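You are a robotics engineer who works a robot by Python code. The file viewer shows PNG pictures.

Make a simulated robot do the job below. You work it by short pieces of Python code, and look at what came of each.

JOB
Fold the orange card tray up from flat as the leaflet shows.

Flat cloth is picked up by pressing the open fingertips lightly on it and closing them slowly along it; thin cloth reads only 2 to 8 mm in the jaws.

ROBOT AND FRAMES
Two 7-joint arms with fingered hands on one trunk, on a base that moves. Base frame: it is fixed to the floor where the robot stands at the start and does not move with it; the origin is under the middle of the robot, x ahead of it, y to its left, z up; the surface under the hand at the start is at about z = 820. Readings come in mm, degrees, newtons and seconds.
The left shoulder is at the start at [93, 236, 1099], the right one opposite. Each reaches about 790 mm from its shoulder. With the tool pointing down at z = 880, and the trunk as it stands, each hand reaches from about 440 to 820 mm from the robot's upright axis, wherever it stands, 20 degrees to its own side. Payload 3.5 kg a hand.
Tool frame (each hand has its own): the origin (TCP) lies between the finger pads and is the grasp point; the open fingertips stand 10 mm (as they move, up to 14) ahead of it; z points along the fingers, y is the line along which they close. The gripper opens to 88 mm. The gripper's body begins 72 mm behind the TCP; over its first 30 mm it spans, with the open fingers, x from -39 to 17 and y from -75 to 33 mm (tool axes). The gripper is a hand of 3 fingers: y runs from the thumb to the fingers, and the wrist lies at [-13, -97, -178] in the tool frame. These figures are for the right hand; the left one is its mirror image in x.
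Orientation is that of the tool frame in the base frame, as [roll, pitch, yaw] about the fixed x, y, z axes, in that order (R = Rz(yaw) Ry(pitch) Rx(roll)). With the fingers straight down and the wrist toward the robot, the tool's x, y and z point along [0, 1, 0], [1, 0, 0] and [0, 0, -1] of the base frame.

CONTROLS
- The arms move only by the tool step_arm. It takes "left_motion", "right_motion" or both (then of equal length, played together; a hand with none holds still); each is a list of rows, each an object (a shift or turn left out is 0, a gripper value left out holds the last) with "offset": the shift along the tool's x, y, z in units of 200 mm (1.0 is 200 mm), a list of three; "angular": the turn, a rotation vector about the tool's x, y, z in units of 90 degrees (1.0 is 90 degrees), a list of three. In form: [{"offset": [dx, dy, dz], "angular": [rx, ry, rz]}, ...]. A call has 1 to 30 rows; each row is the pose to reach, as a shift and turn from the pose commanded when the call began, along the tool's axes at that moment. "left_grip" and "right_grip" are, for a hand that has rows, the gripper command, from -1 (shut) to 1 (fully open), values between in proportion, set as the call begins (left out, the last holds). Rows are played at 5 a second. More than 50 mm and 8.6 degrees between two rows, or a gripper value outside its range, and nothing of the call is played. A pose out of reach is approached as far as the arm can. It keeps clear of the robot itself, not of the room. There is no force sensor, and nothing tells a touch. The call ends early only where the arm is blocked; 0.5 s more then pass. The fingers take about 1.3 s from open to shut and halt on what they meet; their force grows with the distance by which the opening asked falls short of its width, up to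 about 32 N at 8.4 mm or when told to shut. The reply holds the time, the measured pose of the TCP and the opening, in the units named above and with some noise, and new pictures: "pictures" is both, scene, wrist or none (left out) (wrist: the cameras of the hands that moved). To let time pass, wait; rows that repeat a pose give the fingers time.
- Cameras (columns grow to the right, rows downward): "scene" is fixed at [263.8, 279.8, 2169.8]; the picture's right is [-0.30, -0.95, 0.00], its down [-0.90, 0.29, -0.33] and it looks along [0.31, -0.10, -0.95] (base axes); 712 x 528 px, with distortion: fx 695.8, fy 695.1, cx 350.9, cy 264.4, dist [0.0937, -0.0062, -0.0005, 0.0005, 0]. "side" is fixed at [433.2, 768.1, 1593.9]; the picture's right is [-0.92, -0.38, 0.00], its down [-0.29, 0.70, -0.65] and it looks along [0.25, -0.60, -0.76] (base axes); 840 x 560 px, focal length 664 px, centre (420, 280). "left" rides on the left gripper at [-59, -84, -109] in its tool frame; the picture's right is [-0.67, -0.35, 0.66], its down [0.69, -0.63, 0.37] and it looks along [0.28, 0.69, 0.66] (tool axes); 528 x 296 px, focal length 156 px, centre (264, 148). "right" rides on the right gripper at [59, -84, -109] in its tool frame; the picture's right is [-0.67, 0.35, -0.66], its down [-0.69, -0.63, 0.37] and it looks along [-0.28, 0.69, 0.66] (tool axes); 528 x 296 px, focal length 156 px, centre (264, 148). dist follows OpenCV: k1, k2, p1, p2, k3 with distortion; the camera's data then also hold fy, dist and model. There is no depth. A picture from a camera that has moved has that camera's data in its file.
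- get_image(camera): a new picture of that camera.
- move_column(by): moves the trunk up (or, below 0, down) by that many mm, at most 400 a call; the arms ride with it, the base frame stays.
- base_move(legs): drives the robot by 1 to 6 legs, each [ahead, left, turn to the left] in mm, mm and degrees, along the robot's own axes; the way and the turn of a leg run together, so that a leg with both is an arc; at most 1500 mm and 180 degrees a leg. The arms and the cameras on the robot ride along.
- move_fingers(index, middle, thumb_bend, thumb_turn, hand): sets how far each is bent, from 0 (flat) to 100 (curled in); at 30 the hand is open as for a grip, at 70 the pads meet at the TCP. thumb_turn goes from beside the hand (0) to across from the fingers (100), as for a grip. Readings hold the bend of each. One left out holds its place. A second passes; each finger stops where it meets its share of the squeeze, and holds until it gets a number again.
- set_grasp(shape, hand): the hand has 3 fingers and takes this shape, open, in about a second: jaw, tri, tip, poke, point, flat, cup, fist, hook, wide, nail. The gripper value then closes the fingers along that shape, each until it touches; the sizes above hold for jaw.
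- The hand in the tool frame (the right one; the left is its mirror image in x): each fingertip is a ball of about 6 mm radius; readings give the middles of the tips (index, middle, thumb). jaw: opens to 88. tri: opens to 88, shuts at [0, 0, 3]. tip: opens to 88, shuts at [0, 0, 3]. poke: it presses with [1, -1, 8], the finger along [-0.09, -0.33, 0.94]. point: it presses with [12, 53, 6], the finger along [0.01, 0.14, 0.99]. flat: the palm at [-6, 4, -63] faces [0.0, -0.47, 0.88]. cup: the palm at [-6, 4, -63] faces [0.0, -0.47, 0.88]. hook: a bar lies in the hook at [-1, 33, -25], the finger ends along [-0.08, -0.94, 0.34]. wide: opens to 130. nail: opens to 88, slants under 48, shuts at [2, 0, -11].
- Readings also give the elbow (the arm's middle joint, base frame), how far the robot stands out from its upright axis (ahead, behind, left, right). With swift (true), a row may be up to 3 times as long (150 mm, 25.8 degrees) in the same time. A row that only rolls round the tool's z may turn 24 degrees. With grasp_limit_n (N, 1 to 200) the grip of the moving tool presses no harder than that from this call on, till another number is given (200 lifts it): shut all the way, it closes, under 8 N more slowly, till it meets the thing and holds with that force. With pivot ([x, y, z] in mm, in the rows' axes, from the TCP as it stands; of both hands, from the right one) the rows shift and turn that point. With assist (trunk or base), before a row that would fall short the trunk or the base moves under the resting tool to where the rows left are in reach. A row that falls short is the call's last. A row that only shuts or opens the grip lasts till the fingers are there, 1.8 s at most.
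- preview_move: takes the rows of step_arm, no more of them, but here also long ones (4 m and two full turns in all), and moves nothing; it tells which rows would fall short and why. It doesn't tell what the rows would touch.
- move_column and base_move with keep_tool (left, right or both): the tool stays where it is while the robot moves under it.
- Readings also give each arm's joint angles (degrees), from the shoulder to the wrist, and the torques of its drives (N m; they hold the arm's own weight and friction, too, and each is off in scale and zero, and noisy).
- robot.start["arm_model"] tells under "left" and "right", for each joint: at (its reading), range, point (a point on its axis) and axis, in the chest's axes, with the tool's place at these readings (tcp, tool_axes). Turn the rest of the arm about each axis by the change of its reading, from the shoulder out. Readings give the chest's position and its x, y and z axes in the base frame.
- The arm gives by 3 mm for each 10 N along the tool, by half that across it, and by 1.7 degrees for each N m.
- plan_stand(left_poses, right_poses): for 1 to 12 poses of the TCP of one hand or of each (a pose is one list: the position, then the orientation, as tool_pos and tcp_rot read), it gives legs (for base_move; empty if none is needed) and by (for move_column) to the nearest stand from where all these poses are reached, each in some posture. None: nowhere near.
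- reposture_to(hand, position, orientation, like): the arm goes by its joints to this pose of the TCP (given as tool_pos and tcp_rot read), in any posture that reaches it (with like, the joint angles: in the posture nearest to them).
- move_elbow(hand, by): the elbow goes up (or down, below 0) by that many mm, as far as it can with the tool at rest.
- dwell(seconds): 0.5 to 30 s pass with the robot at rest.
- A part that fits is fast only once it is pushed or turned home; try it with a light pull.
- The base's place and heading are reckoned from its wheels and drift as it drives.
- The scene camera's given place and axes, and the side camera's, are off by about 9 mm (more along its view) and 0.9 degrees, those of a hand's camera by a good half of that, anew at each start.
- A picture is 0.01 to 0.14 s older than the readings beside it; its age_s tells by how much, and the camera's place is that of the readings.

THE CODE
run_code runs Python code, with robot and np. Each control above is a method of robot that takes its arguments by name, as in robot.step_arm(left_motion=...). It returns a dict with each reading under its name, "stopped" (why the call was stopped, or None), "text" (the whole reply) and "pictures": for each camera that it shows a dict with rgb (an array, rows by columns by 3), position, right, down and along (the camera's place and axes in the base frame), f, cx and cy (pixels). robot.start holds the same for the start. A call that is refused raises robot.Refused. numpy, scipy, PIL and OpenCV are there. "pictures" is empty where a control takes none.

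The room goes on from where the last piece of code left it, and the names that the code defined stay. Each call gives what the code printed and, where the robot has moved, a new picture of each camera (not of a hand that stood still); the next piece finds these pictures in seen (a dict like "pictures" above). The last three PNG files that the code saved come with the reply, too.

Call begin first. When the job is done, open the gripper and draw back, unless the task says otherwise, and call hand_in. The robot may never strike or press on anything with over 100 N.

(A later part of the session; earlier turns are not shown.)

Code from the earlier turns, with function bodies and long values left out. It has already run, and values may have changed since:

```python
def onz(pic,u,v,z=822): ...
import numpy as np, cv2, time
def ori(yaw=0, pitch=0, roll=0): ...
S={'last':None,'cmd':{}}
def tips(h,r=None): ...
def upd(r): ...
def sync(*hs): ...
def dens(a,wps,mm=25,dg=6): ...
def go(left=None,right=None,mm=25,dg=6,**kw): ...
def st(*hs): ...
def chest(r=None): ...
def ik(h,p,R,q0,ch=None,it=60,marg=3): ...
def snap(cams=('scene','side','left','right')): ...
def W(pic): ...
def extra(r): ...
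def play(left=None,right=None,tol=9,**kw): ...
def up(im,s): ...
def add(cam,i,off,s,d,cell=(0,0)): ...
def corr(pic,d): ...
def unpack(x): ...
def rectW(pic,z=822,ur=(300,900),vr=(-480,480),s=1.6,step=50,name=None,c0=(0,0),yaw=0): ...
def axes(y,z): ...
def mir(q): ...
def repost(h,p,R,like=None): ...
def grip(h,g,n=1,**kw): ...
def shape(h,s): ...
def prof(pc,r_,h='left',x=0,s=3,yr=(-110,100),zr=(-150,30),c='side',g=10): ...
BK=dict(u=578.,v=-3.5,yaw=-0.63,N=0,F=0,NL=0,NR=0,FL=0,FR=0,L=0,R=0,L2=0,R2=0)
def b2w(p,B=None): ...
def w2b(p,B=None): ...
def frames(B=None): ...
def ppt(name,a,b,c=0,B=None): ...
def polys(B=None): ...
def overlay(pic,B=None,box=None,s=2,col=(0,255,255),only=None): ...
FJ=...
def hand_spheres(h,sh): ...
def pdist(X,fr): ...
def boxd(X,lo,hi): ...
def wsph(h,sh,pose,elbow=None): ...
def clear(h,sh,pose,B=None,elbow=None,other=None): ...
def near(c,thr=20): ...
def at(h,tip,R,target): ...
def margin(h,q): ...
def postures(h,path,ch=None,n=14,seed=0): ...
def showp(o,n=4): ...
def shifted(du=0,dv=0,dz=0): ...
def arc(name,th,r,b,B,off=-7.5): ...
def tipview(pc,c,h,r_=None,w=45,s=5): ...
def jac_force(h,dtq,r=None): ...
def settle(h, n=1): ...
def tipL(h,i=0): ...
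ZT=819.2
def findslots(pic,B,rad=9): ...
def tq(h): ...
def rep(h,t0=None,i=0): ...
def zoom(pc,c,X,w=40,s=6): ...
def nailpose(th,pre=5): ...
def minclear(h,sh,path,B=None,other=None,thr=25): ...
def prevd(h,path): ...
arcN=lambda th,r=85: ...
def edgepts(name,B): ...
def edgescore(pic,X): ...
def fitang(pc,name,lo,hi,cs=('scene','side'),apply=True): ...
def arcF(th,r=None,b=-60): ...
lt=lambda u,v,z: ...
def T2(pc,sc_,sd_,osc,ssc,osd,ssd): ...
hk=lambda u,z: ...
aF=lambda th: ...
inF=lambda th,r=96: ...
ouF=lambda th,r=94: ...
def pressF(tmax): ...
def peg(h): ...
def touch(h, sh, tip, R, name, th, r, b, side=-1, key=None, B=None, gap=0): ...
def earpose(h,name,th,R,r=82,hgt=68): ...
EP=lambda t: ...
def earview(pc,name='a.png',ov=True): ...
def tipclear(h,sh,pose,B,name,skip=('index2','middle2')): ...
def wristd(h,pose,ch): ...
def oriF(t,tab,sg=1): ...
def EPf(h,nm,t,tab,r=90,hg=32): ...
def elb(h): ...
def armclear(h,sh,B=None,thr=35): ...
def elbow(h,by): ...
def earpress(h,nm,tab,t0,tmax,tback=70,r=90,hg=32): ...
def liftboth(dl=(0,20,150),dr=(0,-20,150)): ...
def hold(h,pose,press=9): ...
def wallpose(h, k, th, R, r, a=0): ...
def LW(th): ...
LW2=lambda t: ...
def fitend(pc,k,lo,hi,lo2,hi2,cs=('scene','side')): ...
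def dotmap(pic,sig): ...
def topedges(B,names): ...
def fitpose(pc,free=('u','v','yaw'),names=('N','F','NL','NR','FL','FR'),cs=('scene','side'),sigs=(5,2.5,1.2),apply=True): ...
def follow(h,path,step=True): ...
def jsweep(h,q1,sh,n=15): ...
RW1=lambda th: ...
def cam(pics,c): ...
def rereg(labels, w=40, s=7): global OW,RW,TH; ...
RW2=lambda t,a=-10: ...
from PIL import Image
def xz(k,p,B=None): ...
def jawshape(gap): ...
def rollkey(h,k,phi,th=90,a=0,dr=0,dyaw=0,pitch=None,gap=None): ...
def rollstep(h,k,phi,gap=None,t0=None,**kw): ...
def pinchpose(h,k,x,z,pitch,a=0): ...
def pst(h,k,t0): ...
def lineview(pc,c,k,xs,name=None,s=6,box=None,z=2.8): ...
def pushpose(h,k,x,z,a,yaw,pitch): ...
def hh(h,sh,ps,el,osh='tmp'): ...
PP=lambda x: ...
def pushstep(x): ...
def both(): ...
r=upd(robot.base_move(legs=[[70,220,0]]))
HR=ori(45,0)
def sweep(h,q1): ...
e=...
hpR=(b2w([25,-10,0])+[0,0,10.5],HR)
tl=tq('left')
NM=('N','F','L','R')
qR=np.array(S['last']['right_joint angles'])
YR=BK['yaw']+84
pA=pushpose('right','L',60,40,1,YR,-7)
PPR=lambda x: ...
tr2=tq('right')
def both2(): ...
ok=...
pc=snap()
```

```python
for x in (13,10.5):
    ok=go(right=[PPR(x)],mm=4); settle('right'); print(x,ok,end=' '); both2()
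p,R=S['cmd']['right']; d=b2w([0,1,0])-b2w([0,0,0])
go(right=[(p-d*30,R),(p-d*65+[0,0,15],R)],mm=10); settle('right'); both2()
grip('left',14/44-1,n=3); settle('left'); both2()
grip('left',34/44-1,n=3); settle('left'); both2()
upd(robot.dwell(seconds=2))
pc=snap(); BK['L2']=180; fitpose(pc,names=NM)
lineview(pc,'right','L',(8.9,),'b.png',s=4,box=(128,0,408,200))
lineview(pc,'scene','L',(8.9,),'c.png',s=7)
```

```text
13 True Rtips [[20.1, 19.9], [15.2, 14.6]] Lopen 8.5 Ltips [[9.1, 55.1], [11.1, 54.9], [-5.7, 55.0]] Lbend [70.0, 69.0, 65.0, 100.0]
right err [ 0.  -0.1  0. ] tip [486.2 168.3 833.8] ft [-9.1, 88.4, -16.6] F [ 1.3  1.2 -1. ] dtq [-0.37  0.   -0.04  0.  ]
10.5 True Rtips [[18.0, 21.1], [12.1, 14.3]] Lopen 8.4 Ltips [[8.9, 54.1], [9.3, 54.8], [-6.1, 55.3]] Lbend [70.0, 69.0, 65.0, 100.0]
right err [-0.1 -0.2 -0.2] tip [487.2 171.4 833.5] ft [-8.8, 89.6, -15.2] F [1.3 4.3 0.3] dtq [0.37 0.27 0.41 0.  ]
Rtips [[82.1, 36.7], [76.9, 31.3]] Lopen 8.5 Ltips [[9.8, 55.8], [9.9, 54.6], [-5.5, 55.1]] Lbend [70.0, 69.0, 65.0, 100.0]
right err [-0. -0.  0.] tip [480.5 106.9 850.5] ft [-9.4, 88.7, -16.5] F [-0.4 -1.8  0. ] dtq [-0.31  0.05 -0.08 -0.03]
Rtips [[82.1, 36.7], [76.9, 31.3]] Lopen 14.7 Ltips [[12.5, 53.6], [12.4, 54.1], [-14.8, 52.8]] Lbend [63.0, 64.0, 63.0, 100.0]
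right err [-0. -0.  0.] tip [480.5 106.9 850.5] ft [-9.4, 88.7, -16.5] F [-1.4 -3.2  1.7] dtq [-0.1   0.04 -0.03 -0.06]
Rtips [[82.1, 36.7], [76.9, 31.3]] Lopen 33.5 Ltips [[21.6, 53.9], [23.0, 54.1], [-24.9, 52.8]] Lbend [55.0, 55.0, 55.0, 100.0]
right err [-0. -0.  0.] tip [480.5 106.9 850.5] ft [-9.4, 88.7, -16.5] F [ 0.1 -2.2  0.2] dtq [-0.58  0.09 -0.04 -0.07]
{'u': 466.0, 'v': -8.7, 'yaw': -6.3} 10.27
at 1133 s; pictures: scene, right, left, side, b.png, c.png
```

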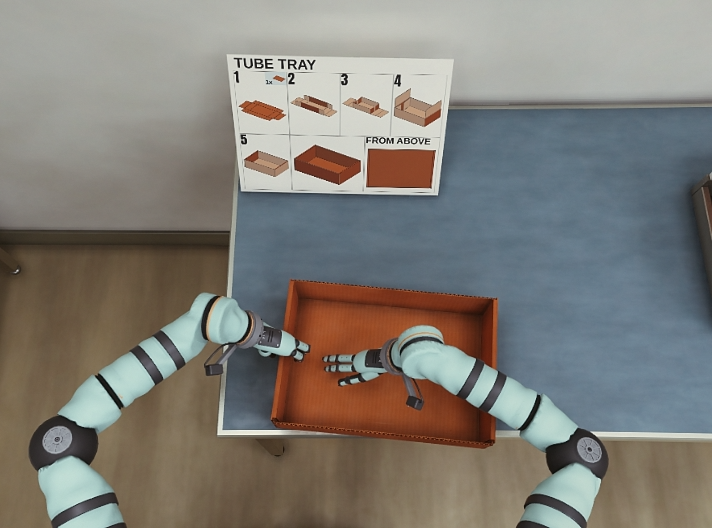

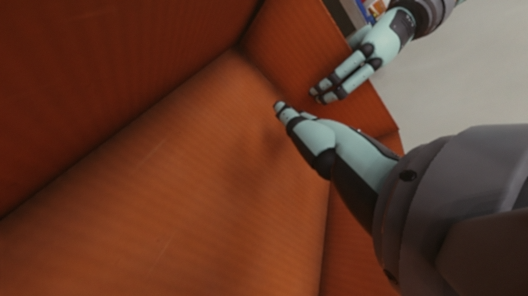

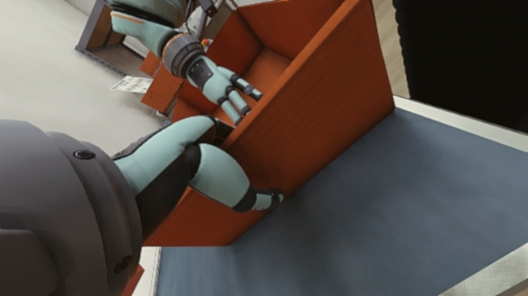

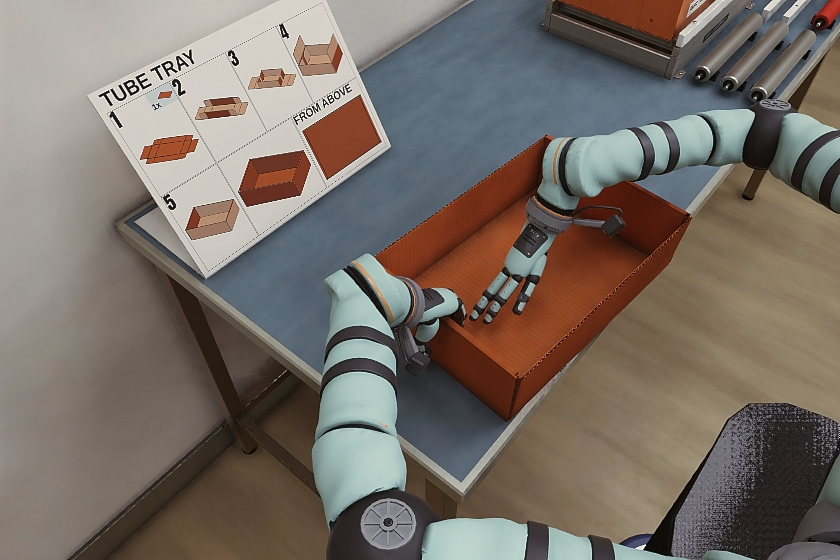

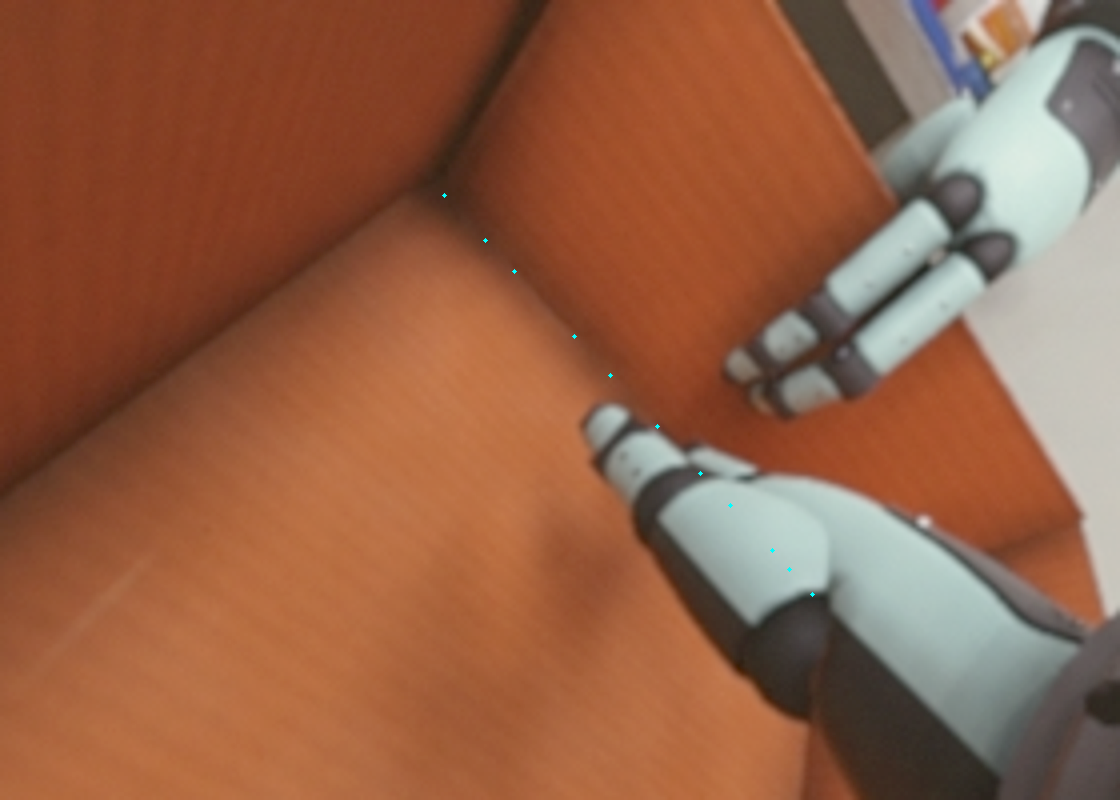

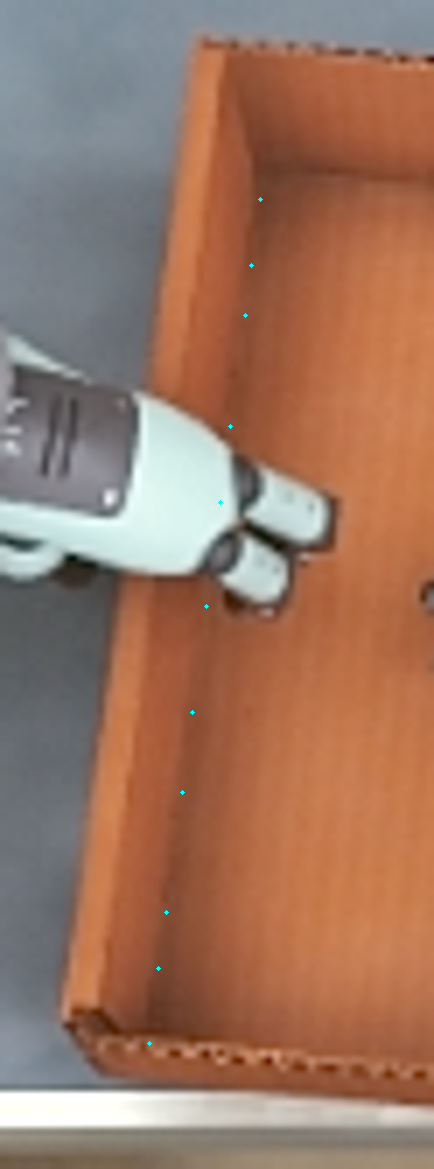

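```python
grip('left',60/44-1,n=2)
pr,Rr=S['cmd']['right']; pl,Rl=S['cmd']['left']
LP=[(pl+[0,0,90],Rl),(pl+[-40,130,130],Rl)]
RP=[(pr+[0,0,110],Rr),(pr+[-60,-280,200],Rr)]
print(prevd('right',RP),prevd('left',LP)); print(minclear('right','flat',dens(S['cmd']['right'],RP),BK))
print(go(left=LP[:1],mm=15)); print(go(left=LP[1:])); print(go(right=RP))
shape('right','jaw'); settle('right')
pc=snap(); 
for k in ('NL','NR','FL','FR'): BK[k]=90
fitpose(pc,names=NM)
for k in ('N','F'): fitang(pc,k,80,98,apply=False)
earview(pc,'a.png',ov=False)
s0=robot.start['pictures']['scene']['rgb']
Image.fromarray(np.vstack([s0[150:500,130:620],pc['scene']['rgb'][150:500,130:620]])).resize((980,1400),Image.BICUBIC).save('b.png')
st('left','right')
```

```text
every row is in reach every row is in reach
{}
True
True
True
{'u': 466.1, 'v': -7.8, 'yaw': -6.2} 10.33
N = 87.0 {'scene': (87.0, 13.5, 1.5), 'side': (87.5, 15.6, 1.5)}
F = 90.0 {'scene': (90.0, 7.5, 0.3), 'side': (90.0, 9.7, 0.7)}
left p [ 442.2  312.5 1007.8] err [-0.8 -2.6  2.7] aerr [-0.1  0.   0.3] open 59.1 bend [43.0, 43.0, 44.0, 99.0]
   tips [[432.4, 276.4, 1005.8], [446.9, 276.1, 1006.8], [446.5, 349.2, 1002.9]] q [97.3, 76.8, -74.5, 93.3, -67.6, 85.0, 91.9] tq [11.83, 4.08, 6.0, -0.88, 0.33, 0.02, 0.03]
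right p [ 393.7 -259.5 1042.5] err [0. 0. 0.] aerr [0. 0. 0.] open 82.1 bend [30.0, 30.0, 35.0, 97.0]
   tips [[400.0, -210.0, 1035.1], [413.5, -212.8, 1034.0], [383.1, -308.1, 1046.9]] q [68.9, 98.1, -40.7, 96.2, 160.9, -102.2, -23.9] tq [7.06, 11.38, 4.26, -1.62, 0.29, 0.17, 0.08]
at 1144 s; pictures: scene, right, left, side, a.png, b.png
```

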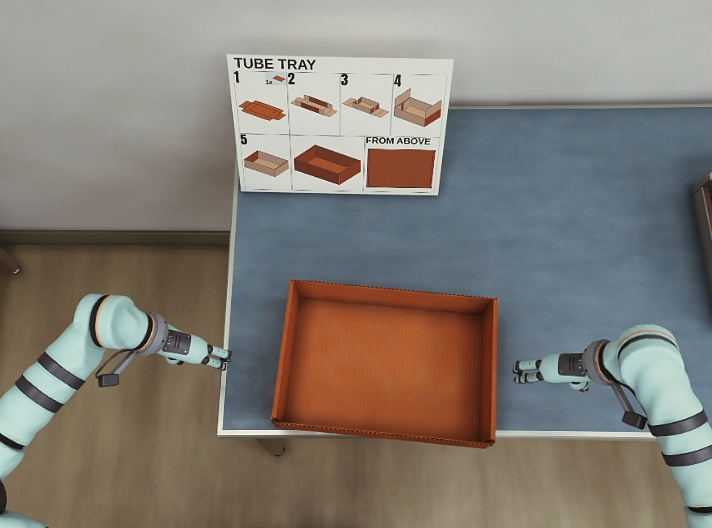

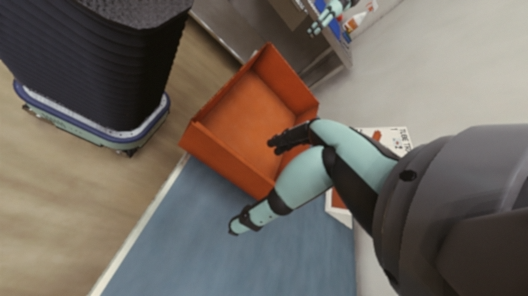

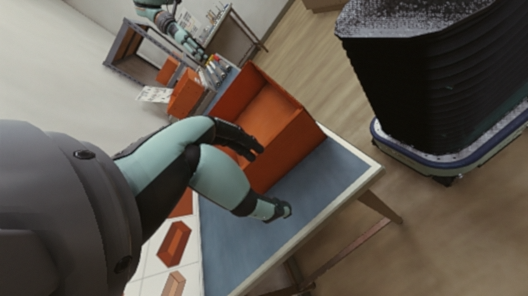

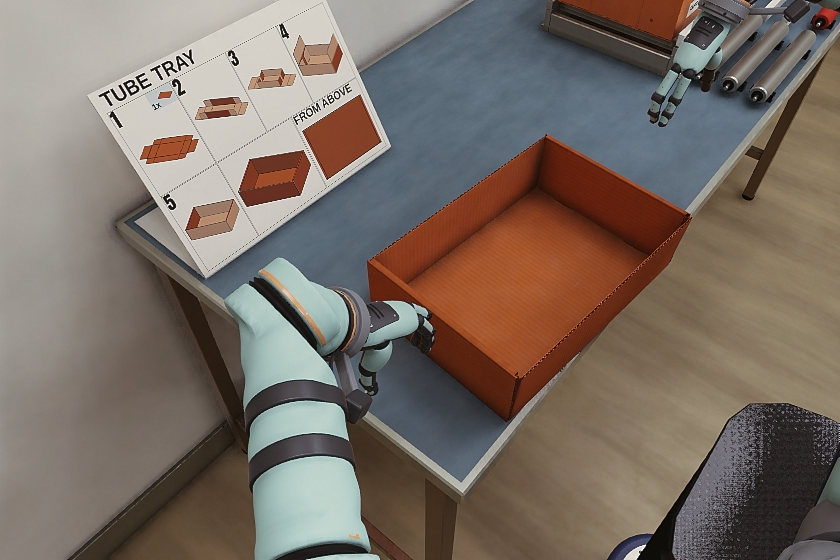

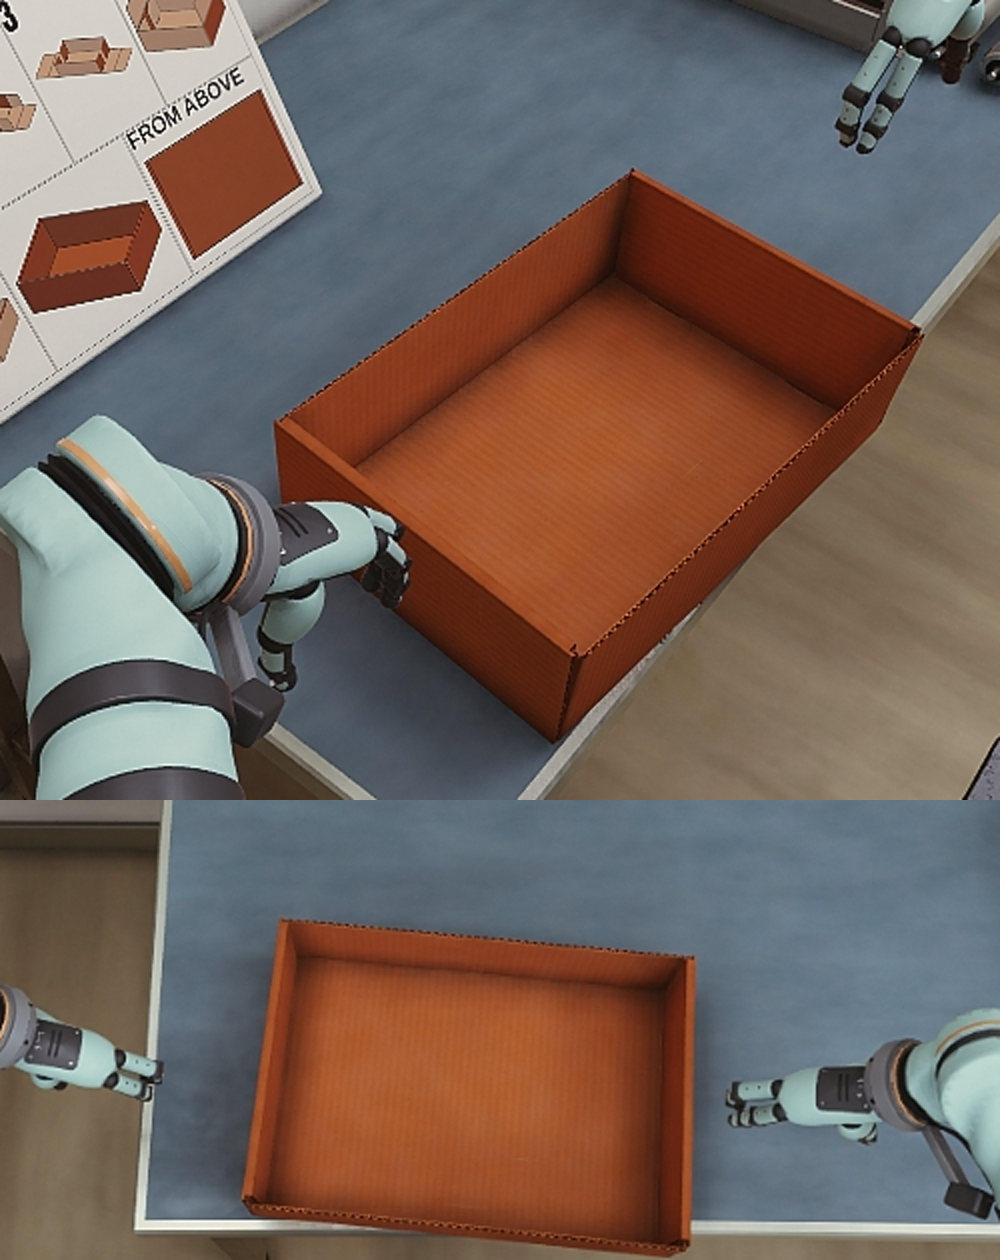

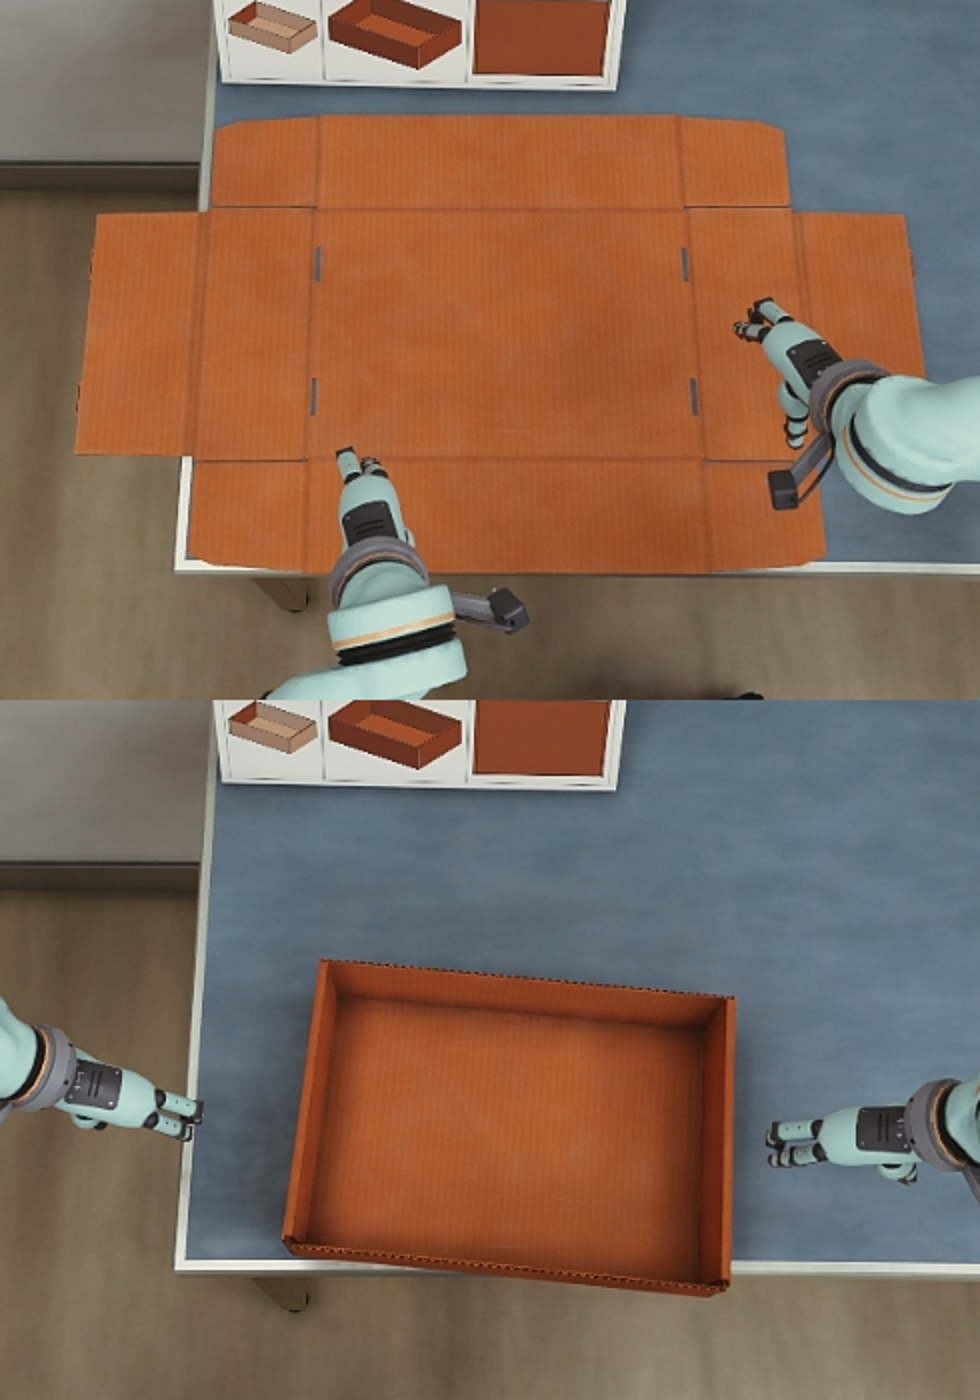

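```python
pic=cam(pc,'scene')
C=np.array([onz(pic,np.array(q,float),ZT+2.8) for q in [(286.5,254.5),(472.5,254.5),(482.5,380),(282.5,380)]]).reshape(4,3)
c0=C.mean(0); e=(C[0]+C[3]-C[1]-C[2])/2; yaw0=np.degrees(np.arctan2(-e[0],e[1])); print(C.round(),c0.round(),yaw0)
r=upd(robot.base_move(legs=[[-100,-110,0]])); print(r['stopped']); sync('left','right'); print(chest()[0].round())
BK['N']=87
def npush(h,B,z=32,back=0):
    sg=1 if h=='left' else -1
    R=ori(B['yaw']-sg*45,8)
    c=b2w([-130-1.4-8-back,sg*125,0],B); c[2]=ZT+z
    return at(h,np.array([9,50,3.]),R,c)
BT=dict(BK,u=c0[0],v=BK['v'],yaw=yaw0)
for h in ('left','right'):
    ps=npush(h,BK); pb=npush(h,BK,back=25); pe=npush(h,BT)
    print(h,ps[0].round(),pe[0].round(),near(clear(h,'jaw',ps,BK),30))
    path_=[(pb[0]+[0,0,170],pb[1]),pb,ps,pe]
    print(prevd(h,path_)); print(minclear(h,'jaw',dens(S['cmd'][h],path_[:2]),BK))
```

```text
Traceback (most recent call last):
  File "code119", line 3, in <module>
    C=np.array([onz(pic,np.array(q,float),ZT+2.8) for q in [(286.5,254.5),(472.5,254.5),(482.5,380),(282.5,380)]]).reshape(4,3)
                ~~~^^^^^^^^^^^^^^^^^^^^^^^^^^^^^^
  File "code2", line 19, in onz
    d=ray(pic,u,v); return pic['position']+d*(z-pic['position'][2])/d[2]
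  File "code2", line 15, in ray
    x,y=cv2.undistortPoints(np.array([[[u,v]]],float),K,np.array(pic['dist'],float))[0,0]
                            ~~~~~~~~^^^^^^^^^^^^^^^^^
ValueError: setting an array element with a sequence. The requested array has an inhomogeneous shape after 3 dimensions. The detected shape was (1, 1, 2) + inhomogeneous part.
at 1144 s; pictures: none, as the robot has not moved
```

```python
pic=cam(pc,'scene')
C=np.array([onz(pic,q[0],q[1],ZT+2.8) for q in [(286.5,254.5),(472.5,254.5),(482.5,380),(282.5,380)]]).reshape(4,3)
c0=C.mean(0); e=(C[0]+C[3]-C[1]-C[2])/2; yaw0=np.degrees(np.arctan2(-e[0],e[1])); print(C.round(),c0.round(),yaw0)
r=upd(robot.base_move(legs=[[-100,-110,0]])); print(r['stopped']); sync('left','right'); print(chest()[0].round())
BK['N']=87
def npush(h,B,z=32,back=0):
    sg=1 if h=='left' else -1
    R=ori(B['yaw']-sg*45,8)
    c=b2w([-130-1.4-8-back,sg*125,0],B); c[2]=ZT+z
    return at(h,np.array([9,50,3.]),R,c)
BT=dict(BK,u=c0[0],v=BK['v'],yaw=yaw0)
for h in ('left','right'):
    ps=npush(h,BK); pb=npush(h,BK,back=25); pe=npush(h,BT)
    print(h,ps[0].round(),pe[0].round(),near(clear(h,'jaw',ps,BK),30))
    path_=[(pb[0]+[0,0,170],pb[1]),pb,ps,pe]
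    print(prevd(h,path_)); print(minclear(h,'jaw',dens(S['cmd'][h],path_[:2]),BK))
```

```text
[[ 709.  188.  822.]
 [ 705. -197.  822.]
 [ 444. -196.  822.]
 [ 448.  191.  822.]] [576.  -4. 822.] -0.6046847552620441
None
[-125.   -3. 1096.]
left [303. 165. 847.] [397. 148. 847.] {'base': (24.6, 'middle2'), 'N': (-3.8, 'middle0'), 'table': (26.0, 'middle2')}
every row is in reach
{'N': (18.7, 'middle1')}
right [ 269. -141.  847.] [ 394. -160.  847.] {'base': (24.6, 'middle2'), 'N': (-3.8, 'middle0')}
every row is in reach
{'N': (18.7, 'middle1')}
at 1146 s; pictures: scene, right, left, side
```

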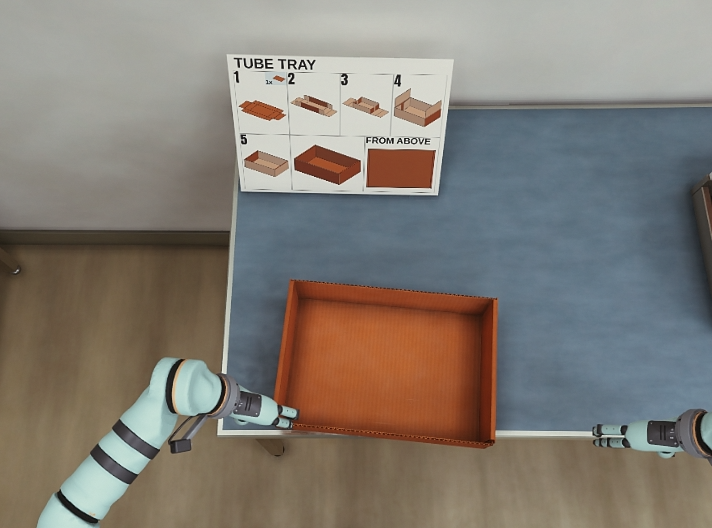

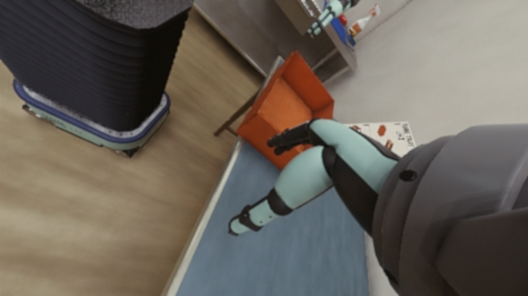

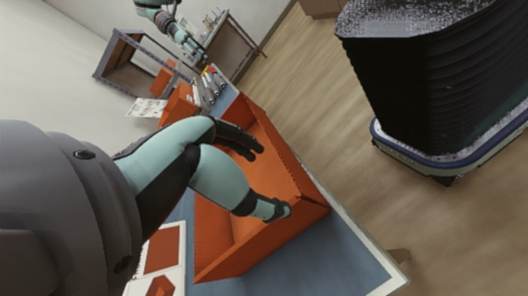

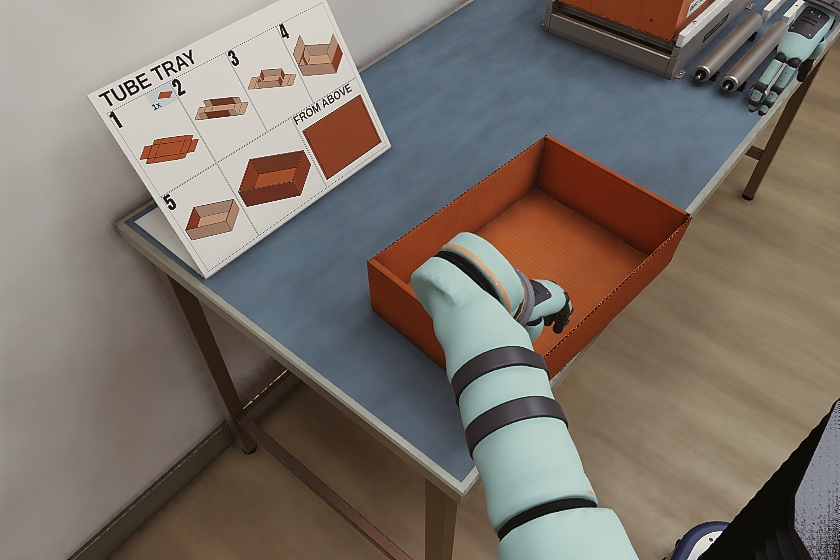

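```python
pb={h:npush(h,BK,back=28) for h in ('left','right')}
print(go(left=[(pb['left'][0]+[0,0,170],pb['left'][1])],right=[(pb['right'][0]+[0,0,170],pb['right'][1])],left_grip=1,right_grip=1))
print(go(left=[pb['left']],right=[pb['right']],mm=20)); settle('left'); st('left','right')
print(armclear('left','jaw'),armclear('right','jaw'))
B0=dict(BK)
def Bi(t): return dict(B0,u=B0['u']+t*(BT['u']-B0['u']),yaw=B0['yaw']+t*(BT['yaw']-B0['yaw']))
ts=(0,0.25,0.5)
print(go(left=[npush('left',Bi(t),back=3) for t in ts],right=[npush('right',Bi(t),back=3) for t in ts],mm=5)); settle('left'); st('left','right')
BK.update(Bi(0.5)); BK['N']=89
pc=snap(); fitpose(pc,names=NM); fitang(pc,'N',80,98,apply=False); earview(pc,'a.png')
```

```text
True
TEXT: ['right hand out of reach, approached as far as the arm can: row 3 (row 3: joint 4, 6 at its end (1 is at the shoulder); short by 10.0 mm and 0.0 degrees)']
OFF left [ -0.6  -1.6 112.4] 0.1
OFF right [  2.1   2.5 123.5] 0.4
False
left p [274.7 166.7 959.7] err [ 0.1 -0.1 -0. ] aerr [-0.  0. -0.] open 86.8 bend [30.0, 30.0, 27.0, 97.0]
   tips [[301.4, 125.3, 964.4], [314.3, 134.4, 963.6], [243.7, 205.1, 951.9]] q [39.8, 48.0, -2.2, 133.2, -143.9, 109.5, 151.9] tq [8.59, 6.05, 3.8, 1.42, 0.01, -0.29, 0.01]
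right p [ 243.8 -135.4  970.3] err [ 0.1  0.3 -0.4] aerr [ 0.   0.1 -0.1] open 82.1 bend [30.0, 30.0, 35.0, 97.0]
   tips [[280.3, -100.8, 974.8], [289.1, -111.4, 973.7], [205.1, -166.1, 962.9]] q [44.3, 23.8, -0.6, 144.1, 121.4, -161.1, 89.7] tq [7.89, 4.87, 1.75, 0.13, -0.01, -0.02, 0.13]
{} {}
True
left p [348.5 157.4 847.9] err [0. 0. 0.] aerr [-0. -0. -0.] open 88.0 bend [30.0, 30.0, 30.0, 97.0]
   tips [[377.2, 117.3, 852.6], [388.7, 125.9, 851.3], [315.7, 194.3, 840.1]] q [34.2, 37.5, -11.1, 115.9, -152.0, 92.7, 144.2] tq [9.35, 5.18, 3.82, 3.46, 0.12, -0.27, 0.0]
right p [ 328.6 -150.4  847.9] err [0.3 0.1 0.7] aerr [-0.1 -0.1 -0.3] open 82.0 bend [30.0, 30.0, 35.0, 97.0]
   tips [[363.3, -114.1, 852.7], [372.7, -124.3, 851.9], [291.4, -183.0, 840.1]] q [29.6, 16.0, 0.1, 122.7, 75.5, -115.2, 25.0] tq [7.54, 4.04, 1.14, 2.1, 0.17, 0.24, 0.08]
{'u': 528.1, 'v': -15.0, 'yaw': -6.1} 9.67
N = 88.0 {'scene': (88.0, 13.6, 1.6), 'side': (88.0, 16.6, 1.6)}
at 1165 s; pictures: scene, right, left, side, a.png
```

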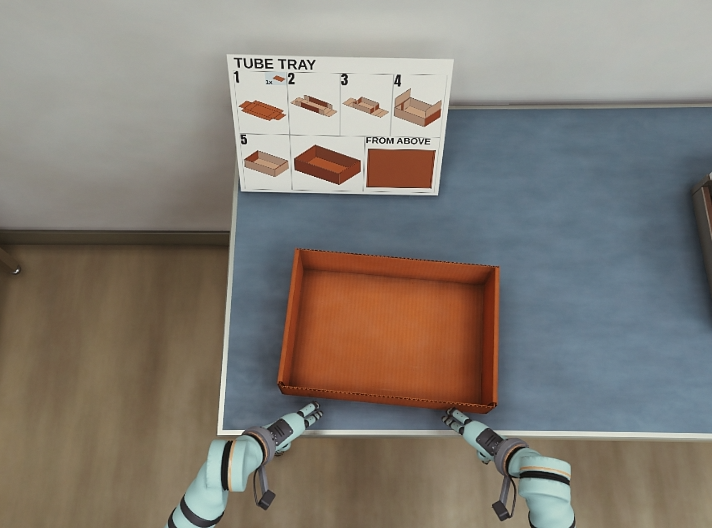

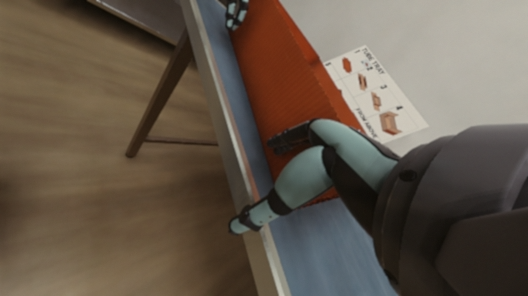

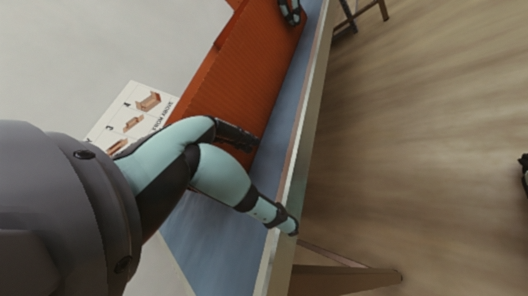

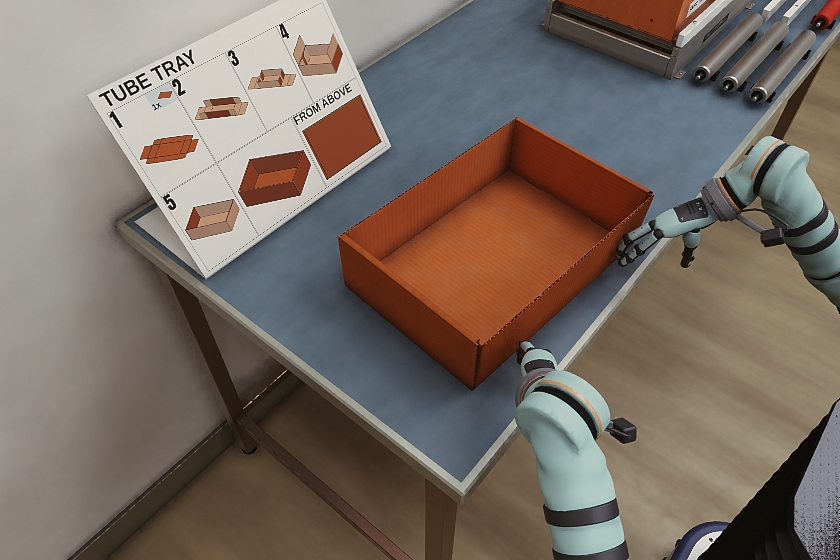

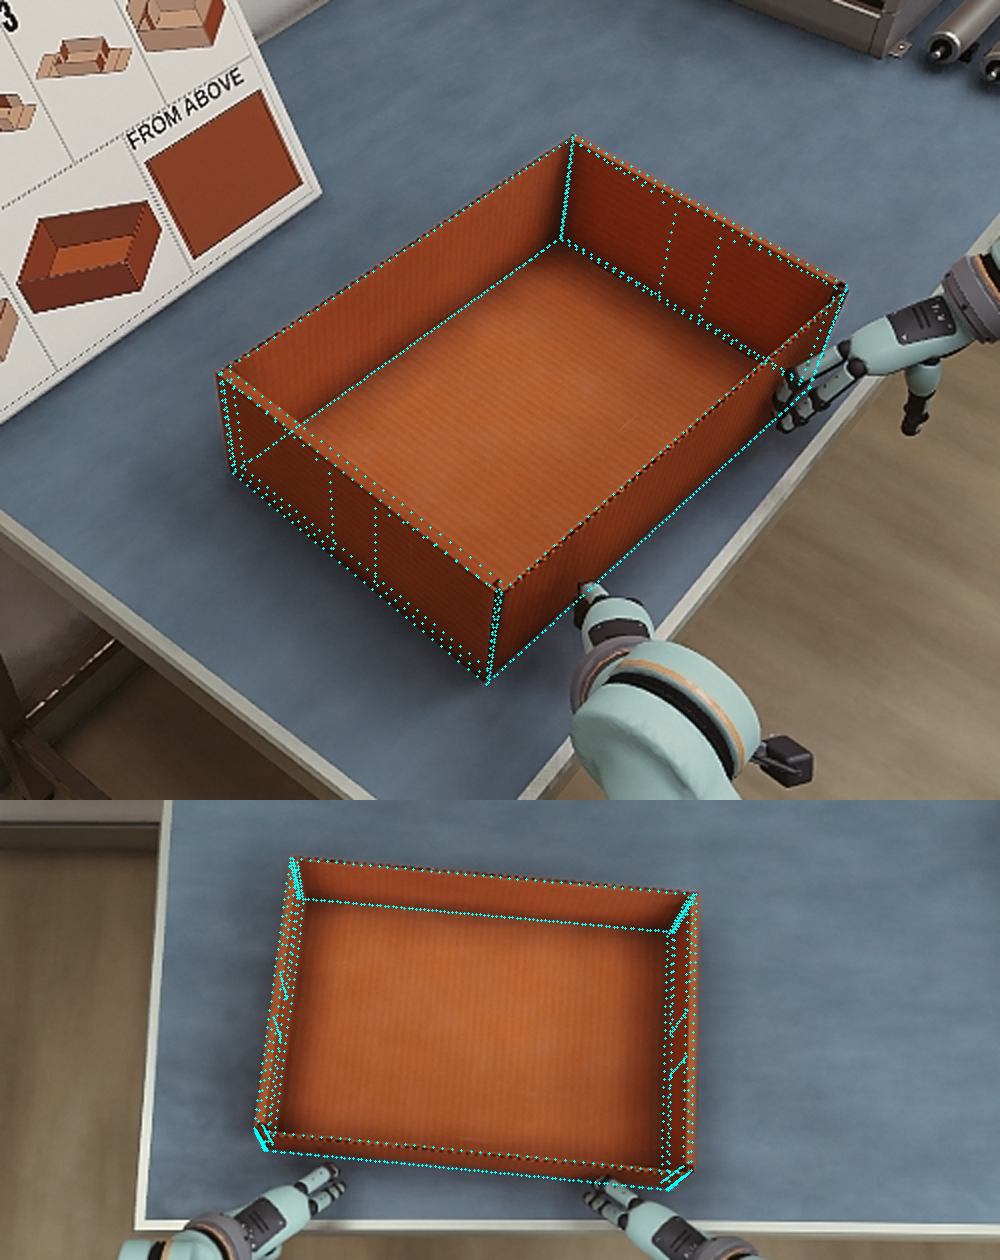

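```python
B0=dict(BK); BT=dict(BK,u=575,yaw=-0.6)
ts=(0,0.25,0.5,0.75,1.0)
LPa=[npush('left',Bi(t),back=3) for t in ts]; RPa=[npush('right',Bi(t),back=3) for t in ts]
print(prevd('left',LPa),prevd('right',RPa))
for lp,rp in zip(LPa,RPa):
    ok=go(left=[lp],right=[rp],mm=4)
    if not ok: break
settle('left'); st('left','right')
BK.update(Bi(1))
pc=snap(); fitpose(pc,names=NM); fitang(pc,'N',80,98,apply=False); earview(pc,'a.png')
```

```text
every row is in reach every row is in reach
left p [391.4 139.7 845.6] err [-0.  0.  0.] aerr [-0. -0. -0.] open 88.0 bend [30.0, 30.0, 30.0, 97.0]
   tips [[421.8, 100.8, 850.3], [432.9, 109.8, 849.0], [357.1, 175.1, 837.8]] q [40.9, 33.9, -13.8, 106.4, -154.4, 90.9, 144.9] tq [10.78, 4.77, 3.87, 3.83, 0.12, -0.29, 0.0]
right p [ 389.  -169.3  847.1] err [-0.3 -2.3 -0.1] aerr [-0.1 -0.4 -0.1] open 81.7 bend [30.0, 30.0, 35.0, 97.0]
   tips [[421.8, -131.3, 852.1], [430.7, -140.7, 851.9], [353.7, -203.8, 839.2]] q [37.5, 17.7, 3.3, 107.7, 77.1, -109.9, 13.6] tq [9.22, 4.88, 1.52, 2.45, 0.18, 0.3, 0.13]
{'u': 575.5, 'v': -17.7, 'yaw': -0.3} 9.51
N = 88.0 {'scene': (88.0, 12.1, 1.6), 'side': (88.0, 15.9, 1.5)}
at 1175 s; pictures: scene, right, left, side, a.png
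```

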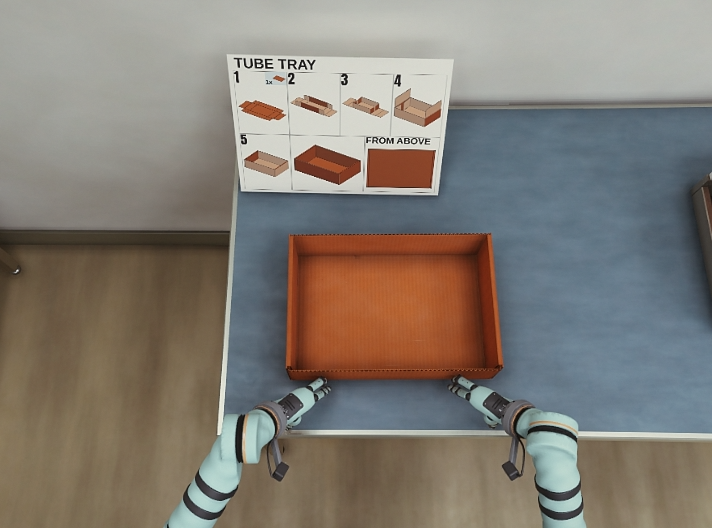

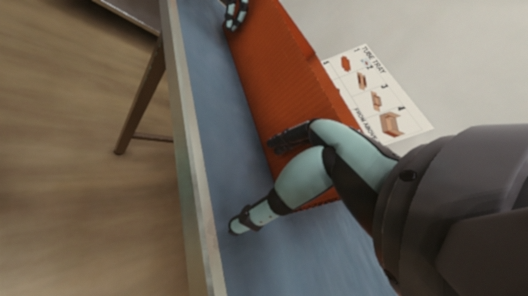

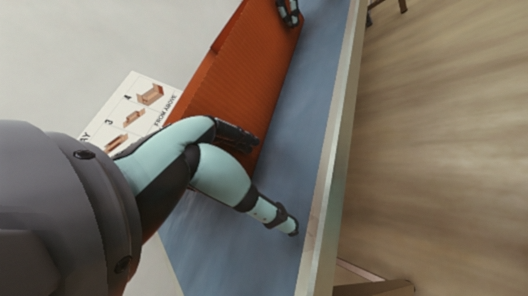

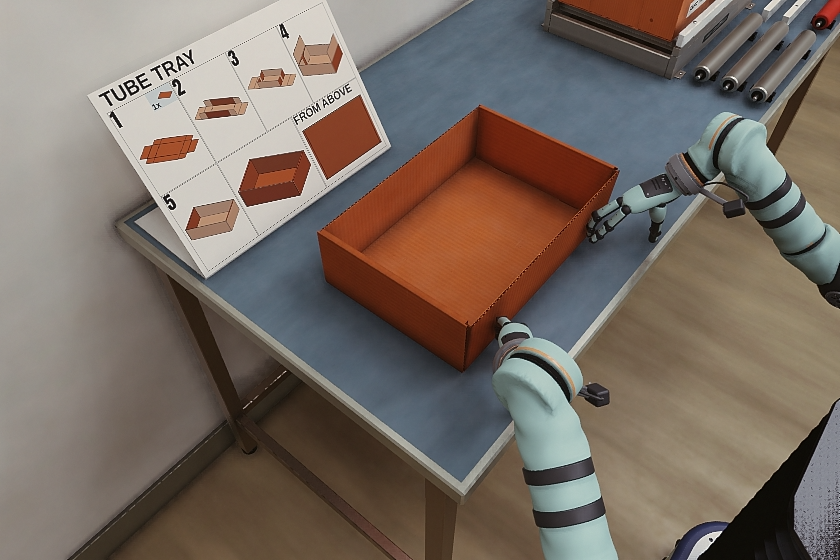

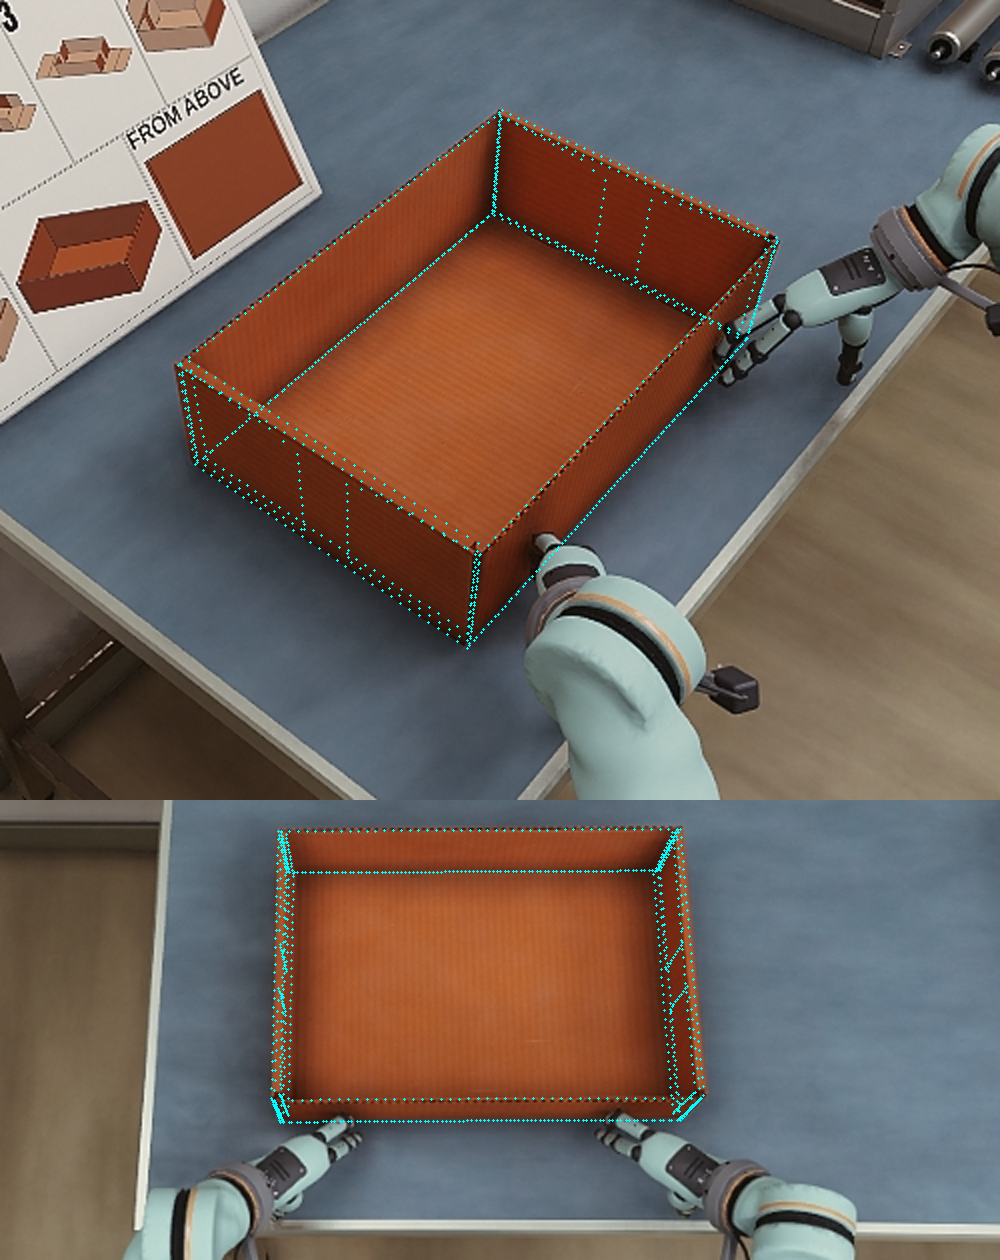

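```python
pl,Rl=S['cmd']['left']; pr,Rr=S['cmd']['right']
LP=[(pl+[-30,10,15],Rl),(pl+[-45,90,90],Rl),(pl+[-50,170,170],Rl)]
RP=[(pr+[-30,-10,15],Rr),(pr+[-45,-90,90],Rr),(pr+[-50,-170,170],Rr)]
print(prevd('left',LP),prevd('right',RP))
ok=go(left=LP[:1],right=RP[:1],mm=10); print(ok)
if ok: print(go(left=LP[1:],right=RP[1:],left_grip=1,right_grip=1))
upd(robot.dwell(seconds=15))
pc=snap(); fitpose(pc,names=NM)
for k in ('N','F'): fitang(pc,k,80,98,apply=False)
for k in ('L','R'): fitang(pc,k,80,98,apply=False)
st('left','right')
lineview(pc,'side','R',(8.9,),'a.png',s=8)
A=lineview(pc,'scene','L',(8.9,),None,s=7); Bq=lineview(pc,'scene','R',(8.9,),None,s=7)
hgt=min(A.shape[0],Bq.shape[0]); Image.fromarray(np.hstack([A[:hgt],Bq[:hgt]])).save('b.png')
Image.fromarray(pc['scene']['rgb'][40:400,210:530]).resize((1120,1260),Image.BICUBIC).save('c.png')
```

```text
every row is in reach every row is in reach
True
True
{'u': 575.5, 'v': -18.4, 'yaw': -0.2} 9.42
N = 88.0 {'scene': (87.5, 12.0, 1.6), 'side': (88.0, 15.8, 1.5)}
F = 89.0 {'scene': (89.0, 8.6, 1.3), 'side': (89.0, 9.7, 1.5)}
L = 96.5 {'scene': (96.5, 1.0, 1.0), 'side': (83.5, 0.5, 0.5)}
R = 88.0 {'scene': (87.0, 1.0, 1.0), 'side': (89.5, 1.4, 1.3)}
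left p [ 338.1  306.1 1016.1] err [-3.4 -3.5  0.5] aerr [ 0.1 -0.1  0.2] open 88.0 bend [30.0, 30.0, 30.0, 97.0]
   tips [[368.5, 267.4, 1020.8], [379.7, 276.4, 1019.5], [303.7, 341.4, 1008.3]] q [40.5, 61.2, 11.6, 109.8, -129.5, 110.5, 133.2] tq [8.91, 9.31, 4.38, 1.6, 0.14, -0.22, 0.0]
right p [ 336.3 -339.1 1017.5] err [-3.  -2.1  0.3] aerr [-0.  -0.3 -0.1] open 81.7 bend [30.0, 30.0, 35.0, 97.0]
   tips [[369.0, -301.1, 1022.5], [378.0, -310.5, 1022.3], [300.9, -373.5, 1009.6]] q [41.6, 53.7, 19.9, 107.5, 124.8, -125.6, 29.0] tq [8.23, 13.56, 2.29, 1.04, 0.12, 0.33, 0.12]
at 1200 s; pictures: scene, right, left, side, a.png, b.png, c.png
```

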